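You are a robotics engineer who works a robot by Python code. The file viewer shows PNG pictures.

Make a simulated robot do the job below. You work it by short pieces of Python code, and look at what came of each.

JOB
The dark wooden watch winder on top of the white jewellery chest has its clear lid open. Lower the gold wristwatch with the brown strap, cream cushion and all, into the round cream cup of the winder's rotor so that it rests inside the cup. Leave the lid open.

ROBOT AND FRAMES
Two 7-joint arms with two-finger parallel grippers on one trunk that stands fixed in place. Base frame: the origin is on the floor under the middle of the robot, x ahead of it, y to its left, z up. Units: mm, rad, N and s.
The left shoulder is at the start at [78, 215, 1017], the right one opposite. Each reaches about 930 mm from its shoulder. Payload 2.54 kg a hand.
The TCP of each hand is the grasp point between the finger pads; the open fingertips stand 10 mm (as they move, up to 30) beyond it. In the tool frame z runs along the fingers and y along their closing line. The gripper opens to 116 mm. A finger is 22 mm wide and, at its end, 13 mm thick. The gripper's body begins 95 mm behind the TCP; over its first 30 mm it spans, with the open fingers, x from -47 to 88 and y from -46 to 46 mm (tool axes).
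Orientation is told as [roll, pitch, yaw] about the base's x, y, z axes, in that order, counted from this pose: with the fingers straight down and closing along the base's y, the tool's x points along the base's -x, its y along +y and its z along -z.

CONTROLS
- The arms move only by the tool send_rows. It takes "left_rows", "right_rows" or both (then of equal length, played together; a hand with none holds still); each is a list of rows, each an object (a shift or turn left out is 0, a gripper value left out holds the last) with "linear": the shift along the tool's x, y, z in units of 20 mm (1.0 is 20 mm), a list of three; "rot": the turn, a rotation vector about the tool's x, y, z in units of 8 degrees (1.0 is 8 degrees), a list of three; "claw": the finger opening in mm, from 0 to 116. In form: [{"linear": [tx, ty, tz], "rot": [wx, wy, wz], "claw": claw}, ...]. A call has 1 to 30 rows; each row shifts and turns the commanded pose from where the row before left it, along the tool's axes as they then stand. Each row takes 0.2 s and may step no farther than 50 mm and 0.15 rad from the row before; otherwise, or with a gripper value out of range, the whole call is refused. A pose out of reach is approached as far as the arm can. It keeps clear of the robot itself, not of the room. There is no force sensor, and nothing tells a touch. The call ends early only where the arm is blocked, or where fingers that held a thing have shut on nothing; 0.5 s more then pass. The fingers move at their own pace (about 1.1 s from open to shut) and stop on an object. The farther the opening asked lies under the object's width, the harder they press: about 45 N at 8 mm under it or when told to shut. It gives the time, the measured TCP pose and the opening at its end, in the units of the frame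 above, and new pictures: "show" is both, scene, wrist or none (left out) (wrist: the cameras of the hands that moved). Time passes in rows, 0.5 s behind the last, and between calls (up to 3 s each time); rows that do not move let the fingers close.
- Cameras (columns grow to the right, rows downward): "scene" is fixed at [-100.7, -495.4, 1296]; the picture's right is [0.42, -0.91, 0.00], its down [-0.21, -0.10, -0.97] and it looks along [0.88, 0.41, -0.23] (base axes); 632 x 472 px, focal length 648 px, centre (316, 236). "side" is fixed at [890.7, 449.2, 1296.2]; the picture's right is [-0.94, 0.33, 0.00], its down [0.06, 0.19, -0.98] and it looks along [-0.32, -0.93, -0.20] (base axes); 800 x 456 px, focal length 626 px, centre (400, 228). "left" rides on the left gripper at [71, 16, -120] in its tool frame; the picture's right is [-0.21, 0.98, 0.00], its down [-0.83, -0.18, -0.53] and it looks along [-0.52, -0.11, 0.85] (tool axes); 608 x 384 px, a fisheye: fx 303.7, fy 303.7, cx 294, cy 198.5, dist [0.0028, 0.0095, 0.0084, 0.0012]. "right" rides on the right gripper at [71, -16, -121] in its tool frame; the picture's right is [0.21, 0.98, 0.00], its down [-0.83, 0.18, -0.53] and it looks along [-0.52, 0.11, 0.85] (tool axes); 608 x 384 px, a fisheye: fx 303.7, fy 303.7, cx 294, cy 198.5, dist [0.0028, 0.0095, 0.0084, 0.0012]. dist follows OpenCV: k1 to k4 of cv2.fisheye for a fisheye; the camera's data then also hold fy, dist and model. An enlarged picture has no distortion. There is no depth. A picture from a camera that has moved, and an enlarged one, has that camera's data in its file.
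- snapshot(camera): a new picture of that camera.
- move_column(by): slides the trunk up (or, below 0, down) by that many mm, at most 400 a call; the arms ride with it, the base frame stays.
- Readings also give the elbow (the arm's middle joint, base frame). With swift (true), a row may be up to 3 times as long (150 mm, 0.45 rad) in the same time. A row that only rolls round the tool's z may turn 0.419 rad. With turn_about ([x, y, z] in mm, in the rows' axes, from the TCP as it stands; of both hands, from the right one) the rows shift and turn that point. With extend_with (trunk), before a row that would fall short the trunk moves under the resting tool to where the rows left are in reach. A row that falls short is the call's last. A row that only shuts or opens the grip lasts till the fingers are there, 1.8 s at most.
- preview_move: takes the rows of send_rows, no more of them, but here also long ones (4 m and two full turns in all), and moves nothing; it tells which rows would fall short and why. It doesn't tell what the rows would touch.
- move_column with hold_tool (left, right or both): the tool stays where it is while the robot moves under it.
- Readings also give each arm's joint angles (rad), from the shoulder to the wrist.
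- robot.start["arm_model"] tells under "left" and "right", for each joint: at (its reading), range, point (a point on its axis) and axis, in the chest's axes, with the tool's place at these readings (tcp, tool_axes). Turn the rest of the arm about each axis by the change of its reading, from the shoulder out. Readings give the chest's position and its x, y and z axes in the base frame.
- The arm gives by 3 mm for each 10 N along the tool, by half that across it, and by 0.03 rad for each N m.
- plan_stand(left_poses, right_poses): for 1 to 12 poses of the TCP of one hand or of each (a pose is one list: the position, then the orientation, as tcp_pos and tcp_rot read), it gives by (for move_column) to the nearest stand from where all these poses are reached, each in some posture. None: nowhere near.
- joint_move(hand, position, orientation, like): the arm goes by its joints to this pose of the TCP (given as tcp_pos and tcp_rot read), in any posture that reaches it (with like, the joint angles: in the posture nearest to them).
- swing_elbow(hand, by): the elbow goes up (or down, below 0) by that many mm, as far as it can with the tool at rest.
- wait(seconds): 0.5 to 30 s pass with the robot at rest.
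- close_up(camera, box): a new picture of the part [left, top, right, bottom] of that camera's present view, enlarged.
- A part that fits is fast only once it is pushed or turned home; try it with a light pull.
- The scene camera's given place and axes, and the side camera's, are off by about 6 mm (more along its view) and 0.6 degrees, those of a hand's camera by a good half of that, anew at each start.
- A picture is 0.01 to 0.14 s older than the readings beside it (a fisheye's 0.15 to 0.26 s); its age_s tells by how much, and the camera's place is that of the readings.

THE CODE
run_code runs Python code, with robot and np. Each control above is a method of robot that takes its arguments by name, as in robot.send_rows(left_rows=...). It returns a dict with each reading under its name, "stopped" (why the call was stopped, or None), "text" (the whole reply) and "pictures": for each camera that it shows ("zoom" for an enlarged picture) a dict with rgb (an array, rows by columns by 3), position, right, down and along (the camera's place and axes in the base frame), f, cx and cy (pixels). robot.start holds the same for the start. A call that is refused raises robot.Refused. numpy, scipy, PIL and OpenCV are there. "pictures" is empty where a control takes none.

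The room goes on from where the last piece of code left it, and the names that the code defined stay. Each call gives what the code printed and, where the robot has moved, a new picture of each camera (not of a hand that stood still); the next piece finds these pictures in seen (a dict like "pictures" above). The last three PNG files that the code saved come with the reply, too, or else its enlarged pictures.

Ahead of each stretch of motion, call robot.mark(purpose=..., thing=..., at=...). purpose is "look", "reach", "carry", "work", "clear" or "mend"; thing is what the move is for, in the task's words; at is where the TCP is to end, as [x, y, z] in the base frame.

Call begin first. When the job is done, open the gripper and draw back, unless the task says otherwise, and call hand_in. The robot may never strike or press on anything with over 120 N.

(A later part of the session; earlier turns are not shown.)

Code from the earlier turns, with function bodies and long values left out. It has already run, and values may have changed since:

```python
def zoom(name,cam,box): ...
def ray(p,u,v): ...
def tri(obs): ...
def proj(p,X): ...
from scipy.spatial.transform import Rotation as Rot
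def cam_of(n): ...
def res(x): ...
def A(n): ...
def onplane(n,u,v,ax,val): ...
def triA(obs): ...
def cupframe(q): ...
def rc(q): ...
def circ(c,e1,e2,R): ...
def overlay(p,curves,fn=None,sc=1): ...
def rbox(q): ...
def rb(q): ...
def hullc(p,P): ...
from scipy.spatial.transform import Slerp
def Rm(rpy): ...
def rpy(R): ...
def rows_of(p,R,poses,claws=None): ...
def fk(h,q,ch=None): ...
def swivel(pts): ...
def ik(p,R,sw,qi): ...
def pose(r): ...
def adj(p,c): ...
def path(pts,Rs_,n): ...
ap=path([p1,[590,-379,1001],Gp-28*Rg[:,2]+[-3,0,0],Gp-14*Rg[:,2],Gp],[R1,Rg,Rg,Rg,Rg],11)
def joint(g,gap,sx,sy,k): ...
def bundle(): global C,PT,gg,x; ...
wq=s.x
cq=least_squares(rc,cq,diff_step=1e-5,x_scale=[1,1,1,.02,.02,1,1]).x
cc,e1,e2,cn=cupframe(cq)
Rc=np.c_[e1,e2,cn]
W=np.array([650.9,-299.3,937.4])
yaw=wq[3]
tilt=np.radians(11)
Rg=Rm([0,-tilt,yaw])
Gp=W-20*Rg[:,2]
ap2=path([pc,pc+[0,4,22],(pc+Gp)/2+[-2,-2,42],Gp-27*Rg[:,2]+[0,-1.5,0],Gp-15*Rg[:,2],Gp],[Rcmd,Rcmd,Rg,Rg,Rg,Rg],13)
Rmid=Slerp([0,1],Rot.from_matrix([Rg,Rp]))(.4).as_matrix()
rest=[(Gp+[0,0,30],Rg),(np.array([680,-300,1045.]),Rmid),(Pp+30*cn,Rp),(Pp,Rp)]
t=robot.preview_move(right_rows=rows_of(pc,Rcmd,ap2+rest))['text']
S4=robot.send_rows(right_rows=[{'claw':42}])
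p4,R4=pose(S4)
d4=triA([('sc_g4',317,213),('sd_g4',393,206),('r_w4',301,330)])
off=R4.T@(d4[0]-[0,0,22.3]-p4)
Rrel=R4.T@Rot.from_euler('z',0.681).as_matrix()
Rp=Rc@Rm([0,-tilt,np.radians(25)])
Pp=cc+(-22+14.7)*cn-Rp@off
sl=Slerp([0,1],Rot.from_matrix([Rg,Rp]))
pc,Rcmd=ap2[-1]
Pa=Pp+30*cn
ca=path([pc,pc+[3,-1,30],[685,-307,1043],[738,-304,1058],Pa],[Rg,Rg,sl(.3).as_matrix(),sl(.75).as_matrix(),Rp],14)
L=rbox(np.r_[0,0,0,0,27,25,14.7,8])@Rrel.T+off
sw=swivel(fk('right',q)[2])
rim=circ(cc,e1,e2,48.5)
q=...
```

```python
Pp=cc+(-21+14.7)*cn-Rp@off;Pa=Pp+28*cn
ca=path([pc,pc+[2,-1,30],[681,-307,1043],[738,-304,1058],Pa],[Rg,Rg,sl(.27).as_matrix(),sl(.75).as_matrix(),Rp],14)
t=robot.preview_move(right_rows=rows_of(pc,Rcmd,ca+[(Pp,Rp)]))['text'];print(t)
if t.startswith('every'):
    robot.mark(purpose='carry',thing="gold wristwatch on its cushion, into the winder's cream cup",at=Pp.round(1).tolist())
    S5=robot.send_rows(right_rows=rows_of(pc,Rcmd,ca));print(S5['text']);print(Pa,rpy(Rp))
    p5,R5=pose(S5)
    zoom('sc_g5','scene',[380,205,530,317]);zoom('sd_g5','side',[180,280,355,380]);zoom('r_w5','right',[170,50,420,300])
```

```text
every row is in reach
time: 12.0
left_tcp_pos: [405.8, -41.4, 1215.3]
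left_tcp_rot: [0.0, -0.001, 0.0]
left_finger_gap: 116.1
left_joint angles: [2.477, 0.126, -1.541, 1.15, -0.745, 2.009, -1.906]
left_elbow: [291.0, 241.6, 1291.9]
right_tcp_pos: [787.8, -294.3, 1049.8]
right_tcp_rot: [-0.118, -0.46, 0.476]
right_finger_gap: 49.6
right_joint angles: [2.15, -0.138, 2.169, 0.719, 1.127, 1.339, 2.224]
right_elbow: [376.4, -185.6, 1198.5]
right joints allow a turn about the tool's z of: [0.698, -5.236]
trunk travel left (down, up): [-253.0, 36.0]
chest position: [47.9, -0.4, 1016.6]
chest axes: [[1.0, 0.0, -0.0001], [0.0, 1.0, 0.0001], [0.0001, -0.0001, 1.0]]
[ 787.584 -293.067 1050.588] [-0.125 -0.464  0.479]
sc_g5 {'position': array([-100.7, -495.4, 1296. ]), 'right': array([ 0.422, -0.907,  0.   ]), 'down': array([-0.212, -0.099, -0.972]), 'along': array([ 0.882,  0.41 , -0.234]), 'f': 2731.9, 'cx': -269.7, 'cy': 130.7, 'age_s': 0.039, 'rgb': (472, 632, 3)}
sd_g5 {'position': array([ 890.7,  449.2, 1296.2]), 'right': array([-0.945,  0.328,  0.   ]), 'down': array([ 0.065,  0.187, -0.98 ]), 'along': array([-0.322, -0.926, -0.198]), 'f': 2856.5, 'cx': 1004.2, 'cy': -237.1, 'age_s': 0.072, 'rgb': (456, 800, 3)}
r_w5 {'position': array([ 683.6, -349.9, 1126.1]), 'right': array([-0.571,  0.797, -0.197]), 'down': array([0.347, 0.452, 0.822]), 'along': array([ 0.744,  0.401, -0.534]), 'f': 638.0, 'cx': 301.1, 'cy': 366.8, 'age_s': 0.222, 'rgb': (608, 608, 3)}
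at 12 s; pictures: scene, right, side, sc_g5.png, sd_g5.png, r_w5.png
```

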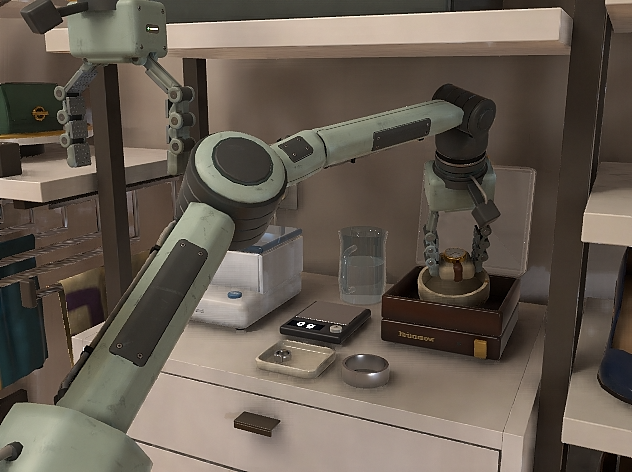

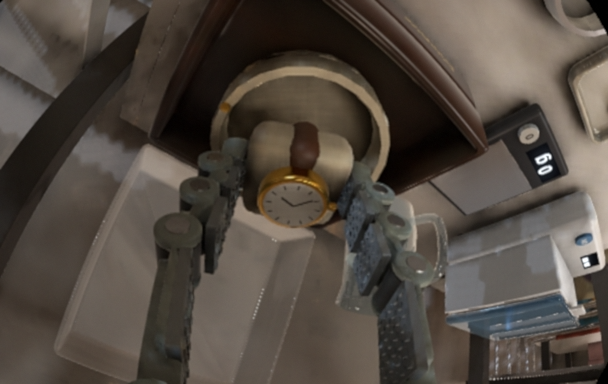

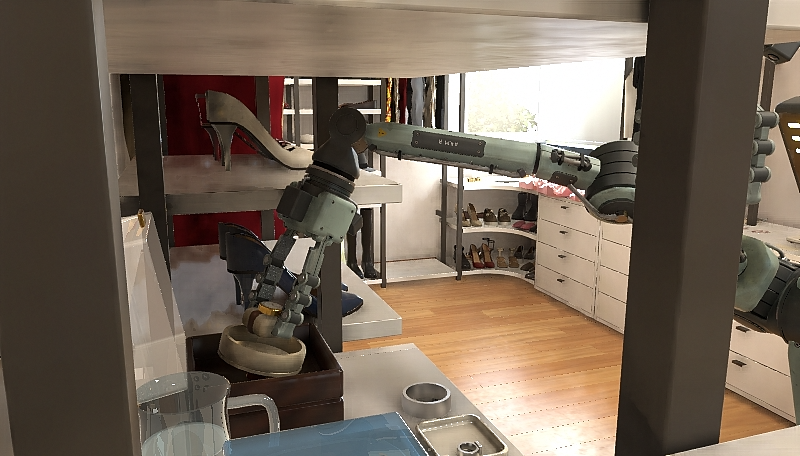

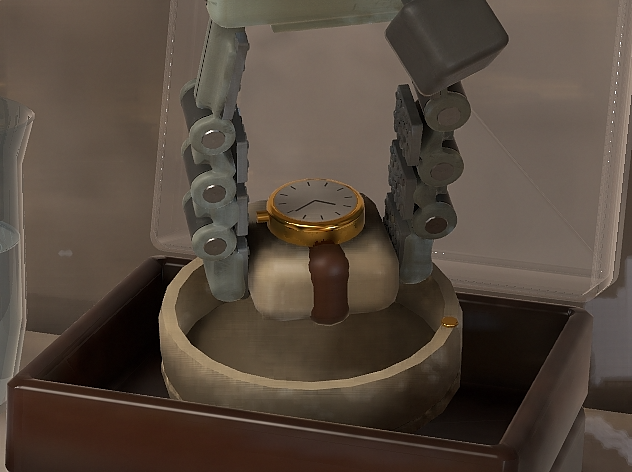

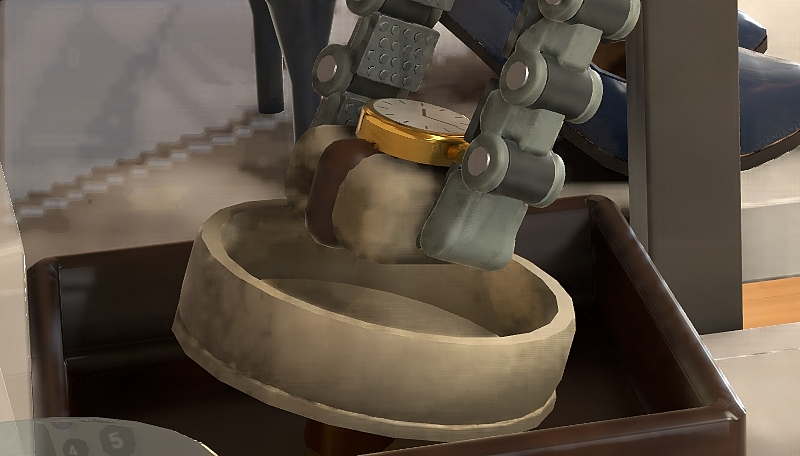

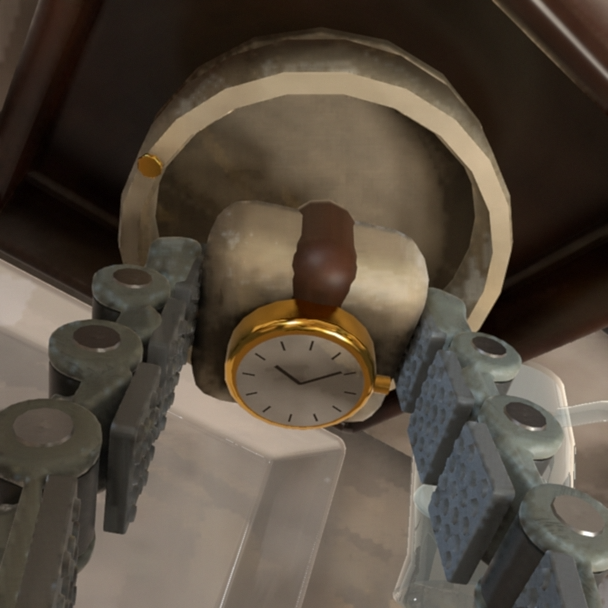

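```python
d5=triA([('sc_g5',316,200),('sd_g5',423,116),('r_w5',300,382.5)]);print(d5,'in cup',Rc.T@(d5[0]-cc),'tool',R5.T@(d5[0]-p5))
d5b=triA([('sc_g5',316,200),('sd_g5',423,116)]);print(Rc.T@(d5b[0]-cc))
print('cushion by readings',Rc.T@(p5+R5@off-cc))
print('dot',triA([('sc_g5',449,321),('r_w5',149,166),('sd_c4',360,86)]),PT['dot'])
overlay(A('r_w5'),[circ(cc,e1,e2,cq[5]),circ(cc,e1,e2,cq[6]),circ(cc-21*cn,e1,e2,cq[5])],'o_r5.png',1.5)
tips=[np.array([p5+R5@[a,sy*b,25] for a,b in[(11,25),(11,38),(-11,38),(-11,25),(11,25)]]) for sy in(1,-1)]
print([np.linalg.norm((t-cc)@Rc[:,:2],axis=1) for t in tips],[(t-cc)@cn for t in tips])
overlay(A('sc_g5'),[circ(cc,e1,e2,cq[5]),circ(cc,e1,e2,cq[6]),circ(cc-21*cn,e1,e2,cq[5])]+tips,'o_sc5.png',1.5)
overlay(A('sd_g5'),[circ(cc,e1,e2,cq[5]),circ(cc,e1,e2,cq[6]),circ(cc-21*cn,e1,e2,cq[5])]+tips,'o_sd5.png',1.5);
```

```text
(array([ 790.9, -293.8, 1053.6]), [1.3, 1.0, 2.1]) in cup [ 0.596 -2.454 42.412] tool [-4.361 -1.214 -1.951]
[ 1.786 -2.048 42.88 ]
cushion by readings [-0.145 -1.174 20.885]
dot (array([ 801. , -339.7, 1013.5]), [1.4, 2.1, 1.2]) [ 802.423 -338.771 1014.278]
[array([26.148, 38.401, 38.517, 26.33 , 26.148]), array([28.133, 40.478, 40.636, 28.348, 28.133])] [array([13.234, 13.316, 17.421, 17.339, 13.234]), array([12.92 , 12.838, 16.943, 17.025, 12.92 ])]
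at 12 s; pictures: o_r5.png, o_sc5.png, o_sd5.png
```

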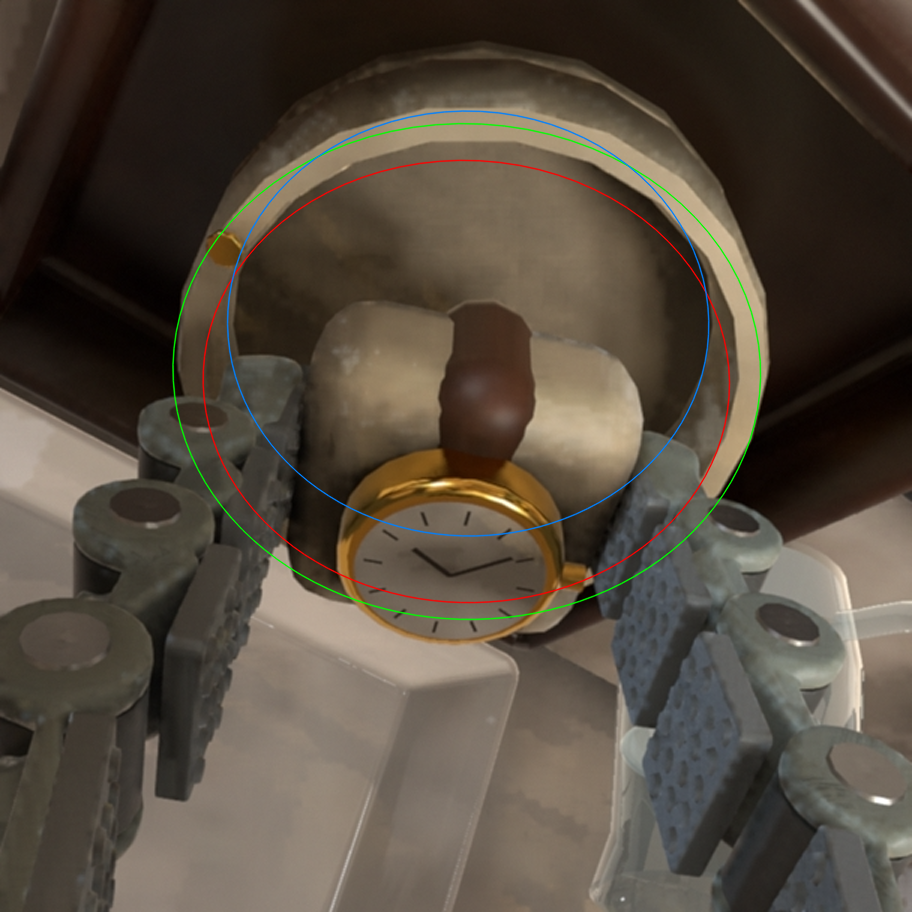

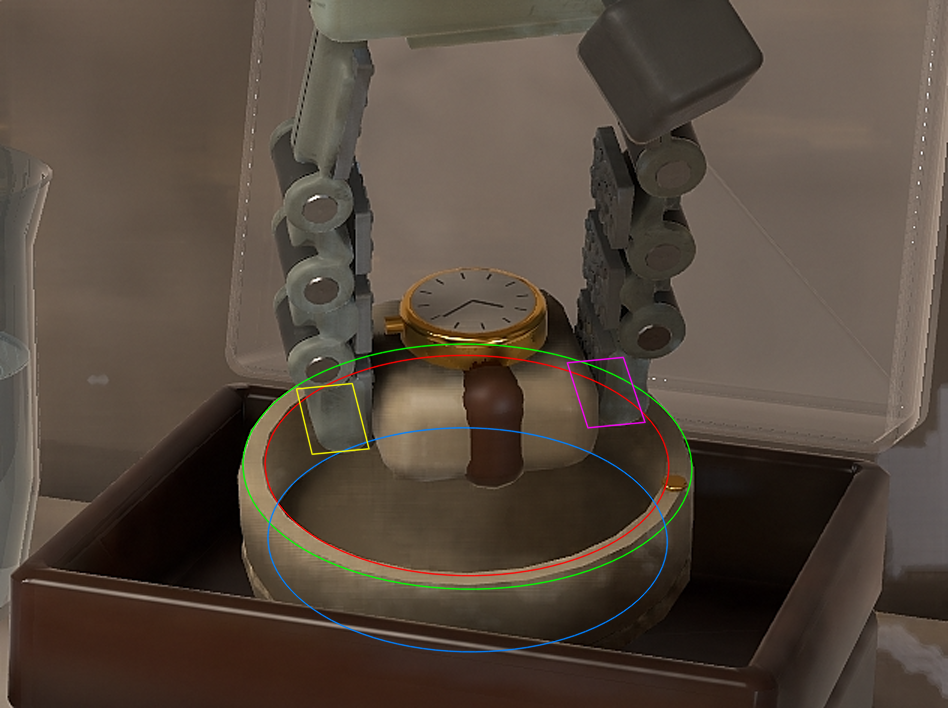

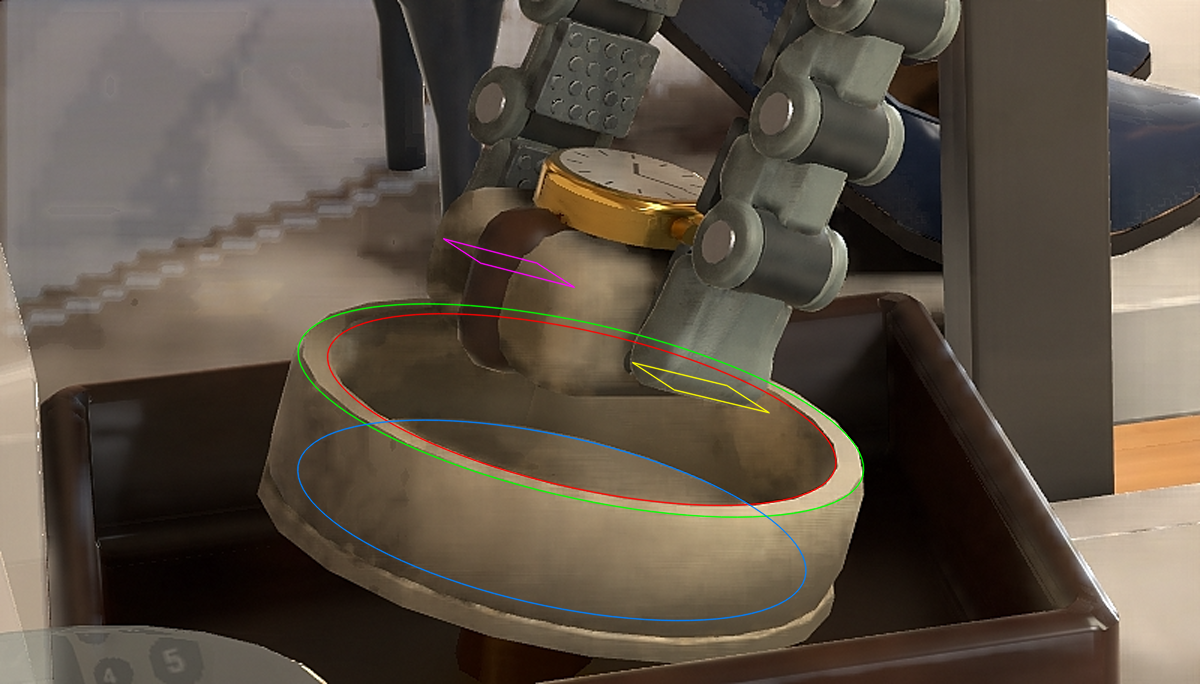

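```python
Pq=Pa+Rc@[-1.6,2.3,-27.3]
lo=path([Pa,Pa+Rc@[-1.4,2.0,-10],Pq],[Rp]*3,6)
robot.mark(purpose='carry',thing="gold wristwatch on its cushion, into the winder's cream cup",at=Pq.round(1).tolist())
S6=robot.send_rows(right_rows=rows_of(Pa,Rp,lo));print(S6['text']);print(Pq)
p6,R6=pose(S6)
zoom('sc_g6','scene',[380,205,530,317]);zoom('sd_g6','side',[180,280,355,380]);zoom('r_w6','right',[170,50,420,300])
```

```text
time: 13.6
left_tcp_pos: [405.7, -41.4, 1215.4]
left_tcp_rot: [0.0, -0.001, 0.0]
left_finger_gap: 116.1
left_joint angles: [2.477, 0.126, -1.541, 1.15, -0.745, 2.009, -1.906]
left_elbow: [291.0, 241.6, 1291.9]
right_tcp_pos: [794.8, -291.4, 1024.3]
right_tcp_rot: [-0.118, -0.46, 0.476]
right_finger_gap: 49.6
right_joint angles: [2.122, -0.155, 2.178, 0.759, 1.148, 1.29, 2.199]
right_elbow: [380.9, -177.3, 1191.9]
right joints allow a turn about the tool's z of: [0.698, -5.236]
trunk travel left (down, up): [-253.0, 36.0]
chest position: [47.8, -0.3, 1016.6]
chest axes: [[1.0, 0.0, 0.0], [0.0, 1.0, 0.0001], [0.0, -0.0001, 1.0]]
[ 794.015 -290.403 1024.042]
sc_g6 {'position': array([-100.7, -495.4, 1296. ]), 'right': array([ 0.422, -0.907,  0.   ]), 'down': array([-0.212, -0.099, -0.972]), 'along': array([ 0.882,  0.41 , -0.234]), 'f': 2731.9, 'cx': -269.7, 'cy': 130.7, 'age_s': 0.101, 'rgb': (472, 632, 3)}
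sd_g6 {'position': array([ 890.7,  449.2, 1296.2]), 'right': array([-0.945,  0.328,  0.   ]), 'down': array([ 0.065,  0.187, -0.98 ]), 'along': array([-0.322, -0.926, -0.198]), 'f': 2856.5, 'cx': 1004.2, 'cy': -237.1, 'age_s': 0.067, 'rgb': (456, 800, 3)}
r_w6 {'position': array([ 690.2, -347. , 1101. ]), 'right': array([-0.57 ,  0.797, -0.2  ]), 'down': array([0.346, 0.453, 0.822]), 'along': array([ 0.745,  0.4  , -0.534]), 'f': 638.0, 'cx': 301.1, 'cy': 366.8, 'age_s': 0.217, 'rgb': (608, 608, 3)}
at 14 s; pictures: scene, right, side, sc_g6.png, sd_g6.png, r_w6.png
```

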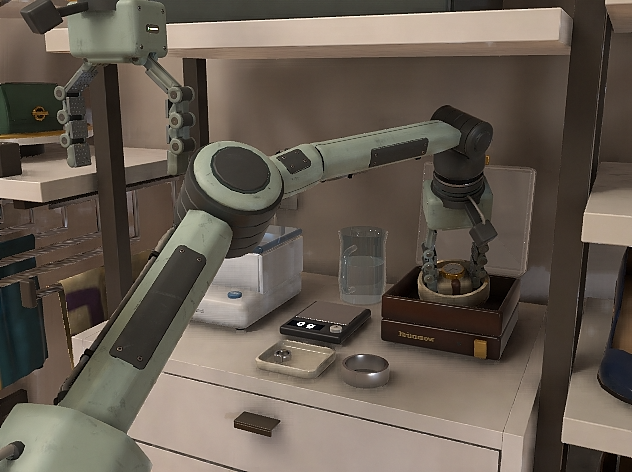

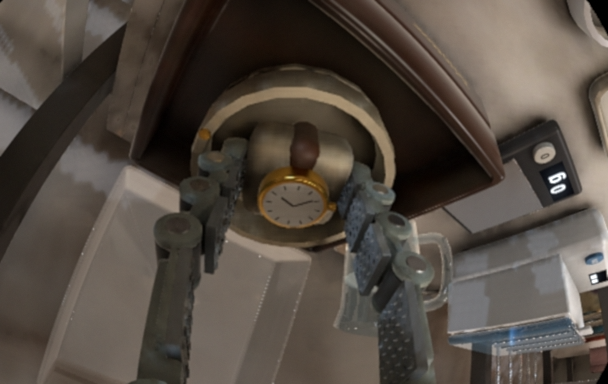

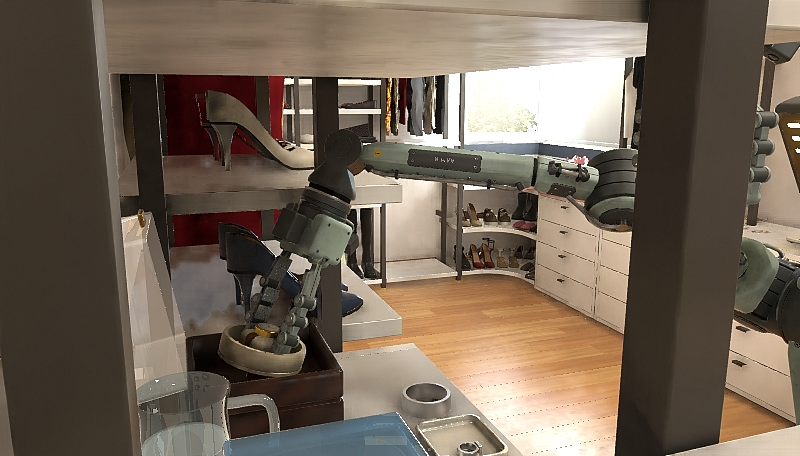

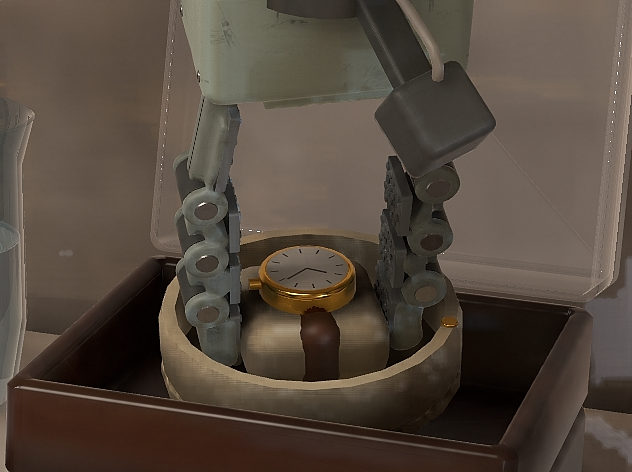

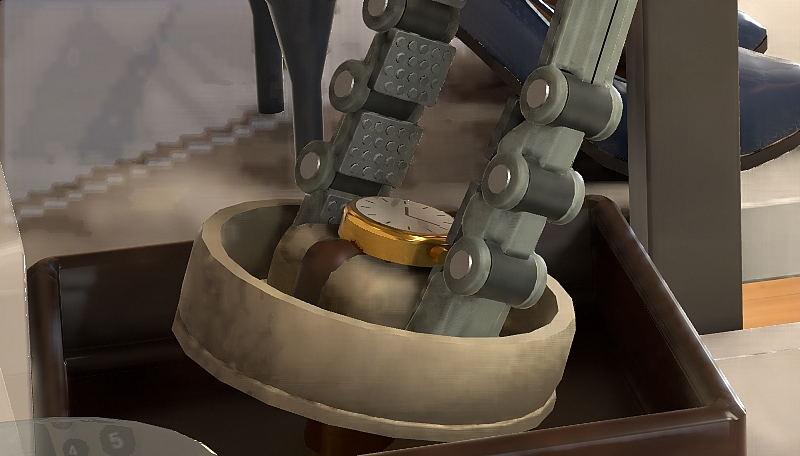

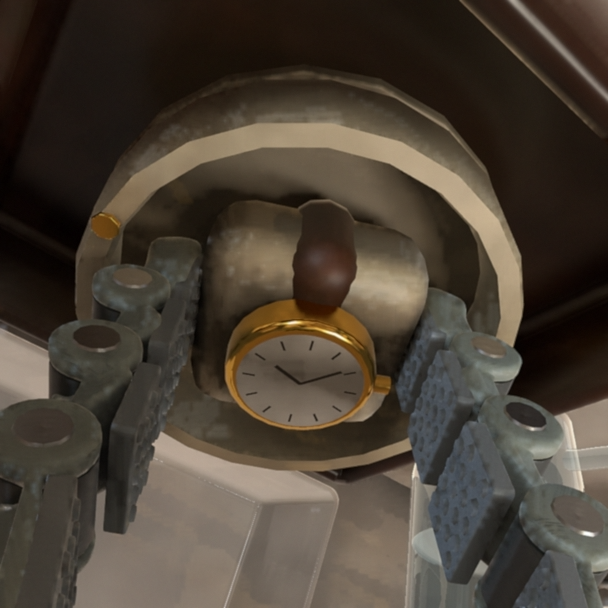

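```python
d6=triA([('sc_g6',307,268),('sd_g6',406,216)]);h=Rc.T@(d6[0]-cc);print(d6,h)
End=np.array([665,-325,1062.])
out=path([Pq,Pq+18*cn,Pq+36*cn,[755,-301,1068],End],[Rp,Rp,Rp,Rp,sl(.5).as_matrix()],13)
cl=[None]*6+[62,74,86,90,90,90,90]
rows=[{'claw':56},{'linear':[0,0,0]}]+rows_of(Pq,Rp,out,cl)
t=robot.preview_move(right_rows=rows)['text'];print(t);print(np.array([a[0] for a in out]).round(1),max((p-235*R[:,2])[2] for p,R in out))
if t.startswith('every') and h[2]<18.5:
    robot.mark(purpose='clear',thing="gold wristwatch on its cushion, in the winder's cream cup",at=End.tolist())
    S7=robot.send_rows(right_rows=rows);print(S7['text'])
    zoom('sc_g7','scene',[380,205,530,317]);zoom('sd_g7','side',[180,280,355,380]);zoom('r_w7','right',[130,130,380,380])
```

```text
(array([ 798. , -290.1, 1028.1]), [0.2, 0.2]) [-0.058  0.893 15.903]
every row is in reach
[[ 793.2 -290.4 1026.6]
 [ 791.  -290.5 1033.9]
 [ 787.7 -290.7 1045.2]
 [ 783.4 -290.9 1058.6]
 [ 769.9 -295.4 1065.6]
 [ 751.7 -302.  1068. ]
 [ 734.4 -307.3 1067.9]
 [ 717.2 -312.2 1067.5]
 [ 701.1 -316.6 1066.6]
 [ 686.8 -320.1 1065.3]
 [ 675.3 -322.8 1063.8]
 [ 667.7 -324.4 1062.5]
 [ 665.  -325.  1062. ]] 1284.1782772802708
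time: 17.4
left_tcp_pos: [405.7, -41.3, 1215.4]
left_tcp_rot: [0.0, -0.001, 0.0]
left_finger_gap: 116.1
left_joint angles: [2.477, 0.126, -1.539, 1.15, -0.745, 2.011, -1.906]
left_elbow: [291.0, 241.6, 1291.9]
right_tcp_pos: [665.1, -325.6, 1060.4]
right_tcp_rot: [-0.067, -0.324, 0.574]
right_finger_gap: 89.9
right_joint angles: [2.377, -0.243, 2.187, 1.173, 1.016, 1.442, 1.873]
right_elbow: [321.6, -148.5, 1255.7]
right joints allow a turn about the tool's z of: [1.047, -4.887]
trunk travel left (down, up): [-253.0, 36.0]
chest position: [47.8, -0.3, 1016.7]
chest axes: [[1.0, 0.0, 0.0], [0.0, 1.0, 0.0], [0.0, 0.0, 1.0]]
sc_g7 {'position': array([-100.7, -495.4, 1296. ]), 'right': array([ 0.422, -0.907,  0.   ]), 'down': array([-0.212, -0.099, -0.972]), 'along': array([ 0.882,  0.41 , -0.234]), 'f': 2731.9, 'cx': -269.7, 'cy': 130.7, 'age_s': 0.039, 'rgb': (472, 632, 3)}
sd_g7 {'position': array([ 890.7,  449.2, 1296.2]), 'right': array([-0.945,  0.328,  0.   ]), 'down': array([ 0.065,  0.187, -0.98 ]), 'along': array([-0.322, -0.926, -0.198]), 'f': 2856.5, 'cx': 1004.2, 'cy': -237.1, 'age_s': 0.072, 'rgb': (456, 800, 3)}
r_w7 {'position': array([ 579.9, -389.8, 1153.3]), 'right': array([-0.682,  0.719, -0.132]), 'down': array([0.4  , 0.518, 0.756]), 'along': array([ 0.612,  0.463, -0.641]), 'f': 595.8, 'cx': 410.3, 'cy': 152.6, 'age_s': 0.221, 'rgb': (608, 608, 3)}
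at 17 s; pictures: scene, right, side, sc_g7.png, sd_g7.png, r_w7.png
```

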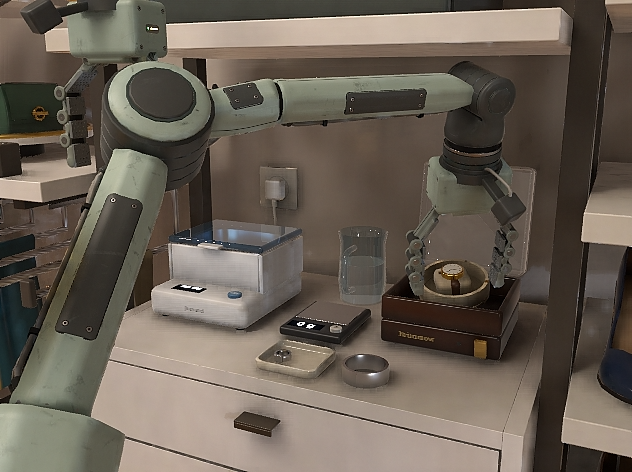

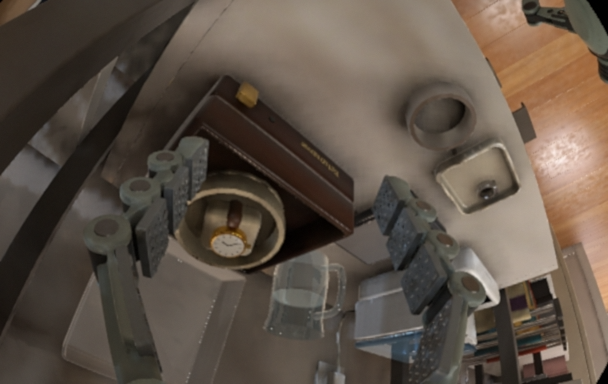

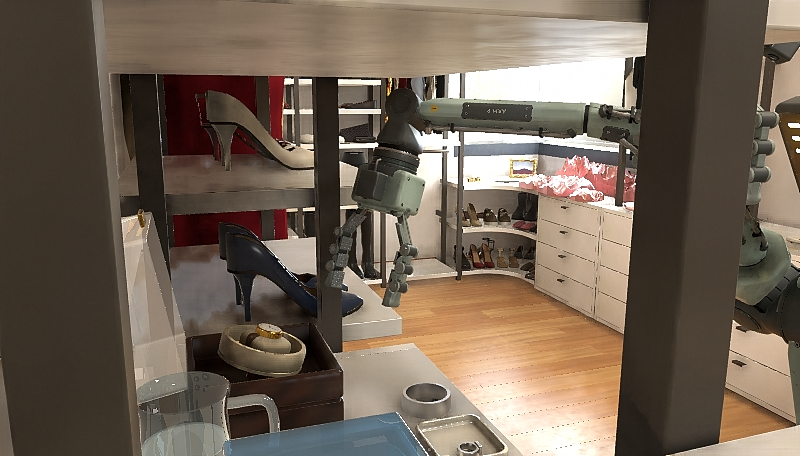

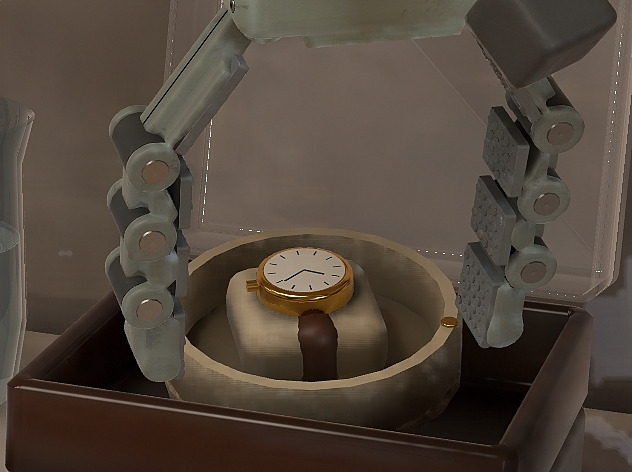

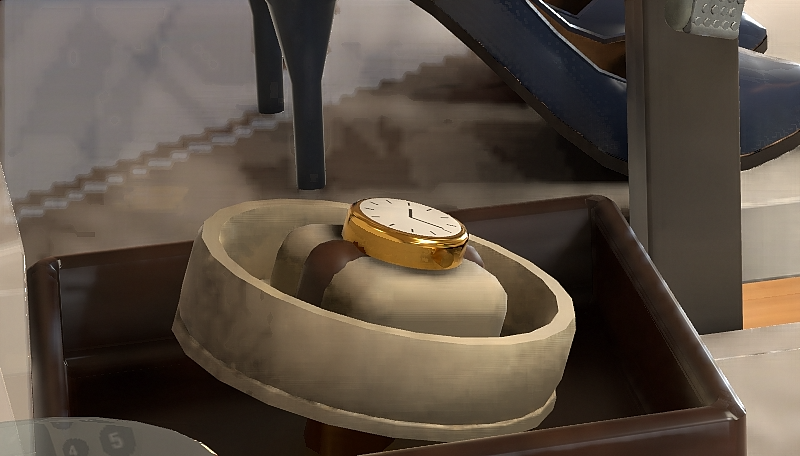

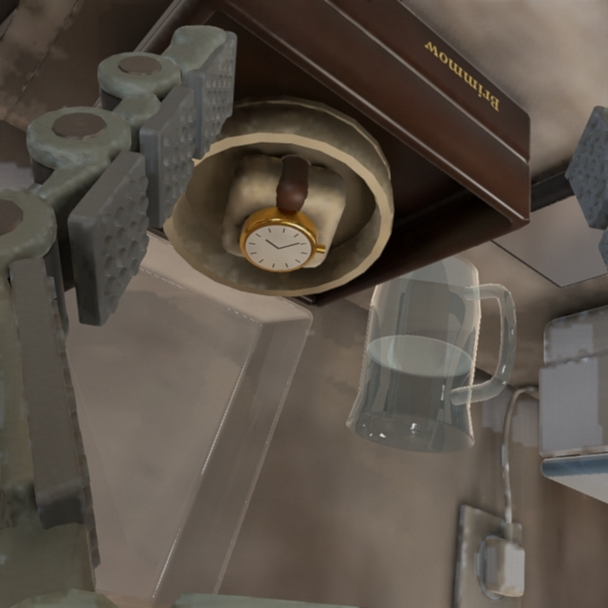

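Request:
hand_in()

```text
Handed in.
```

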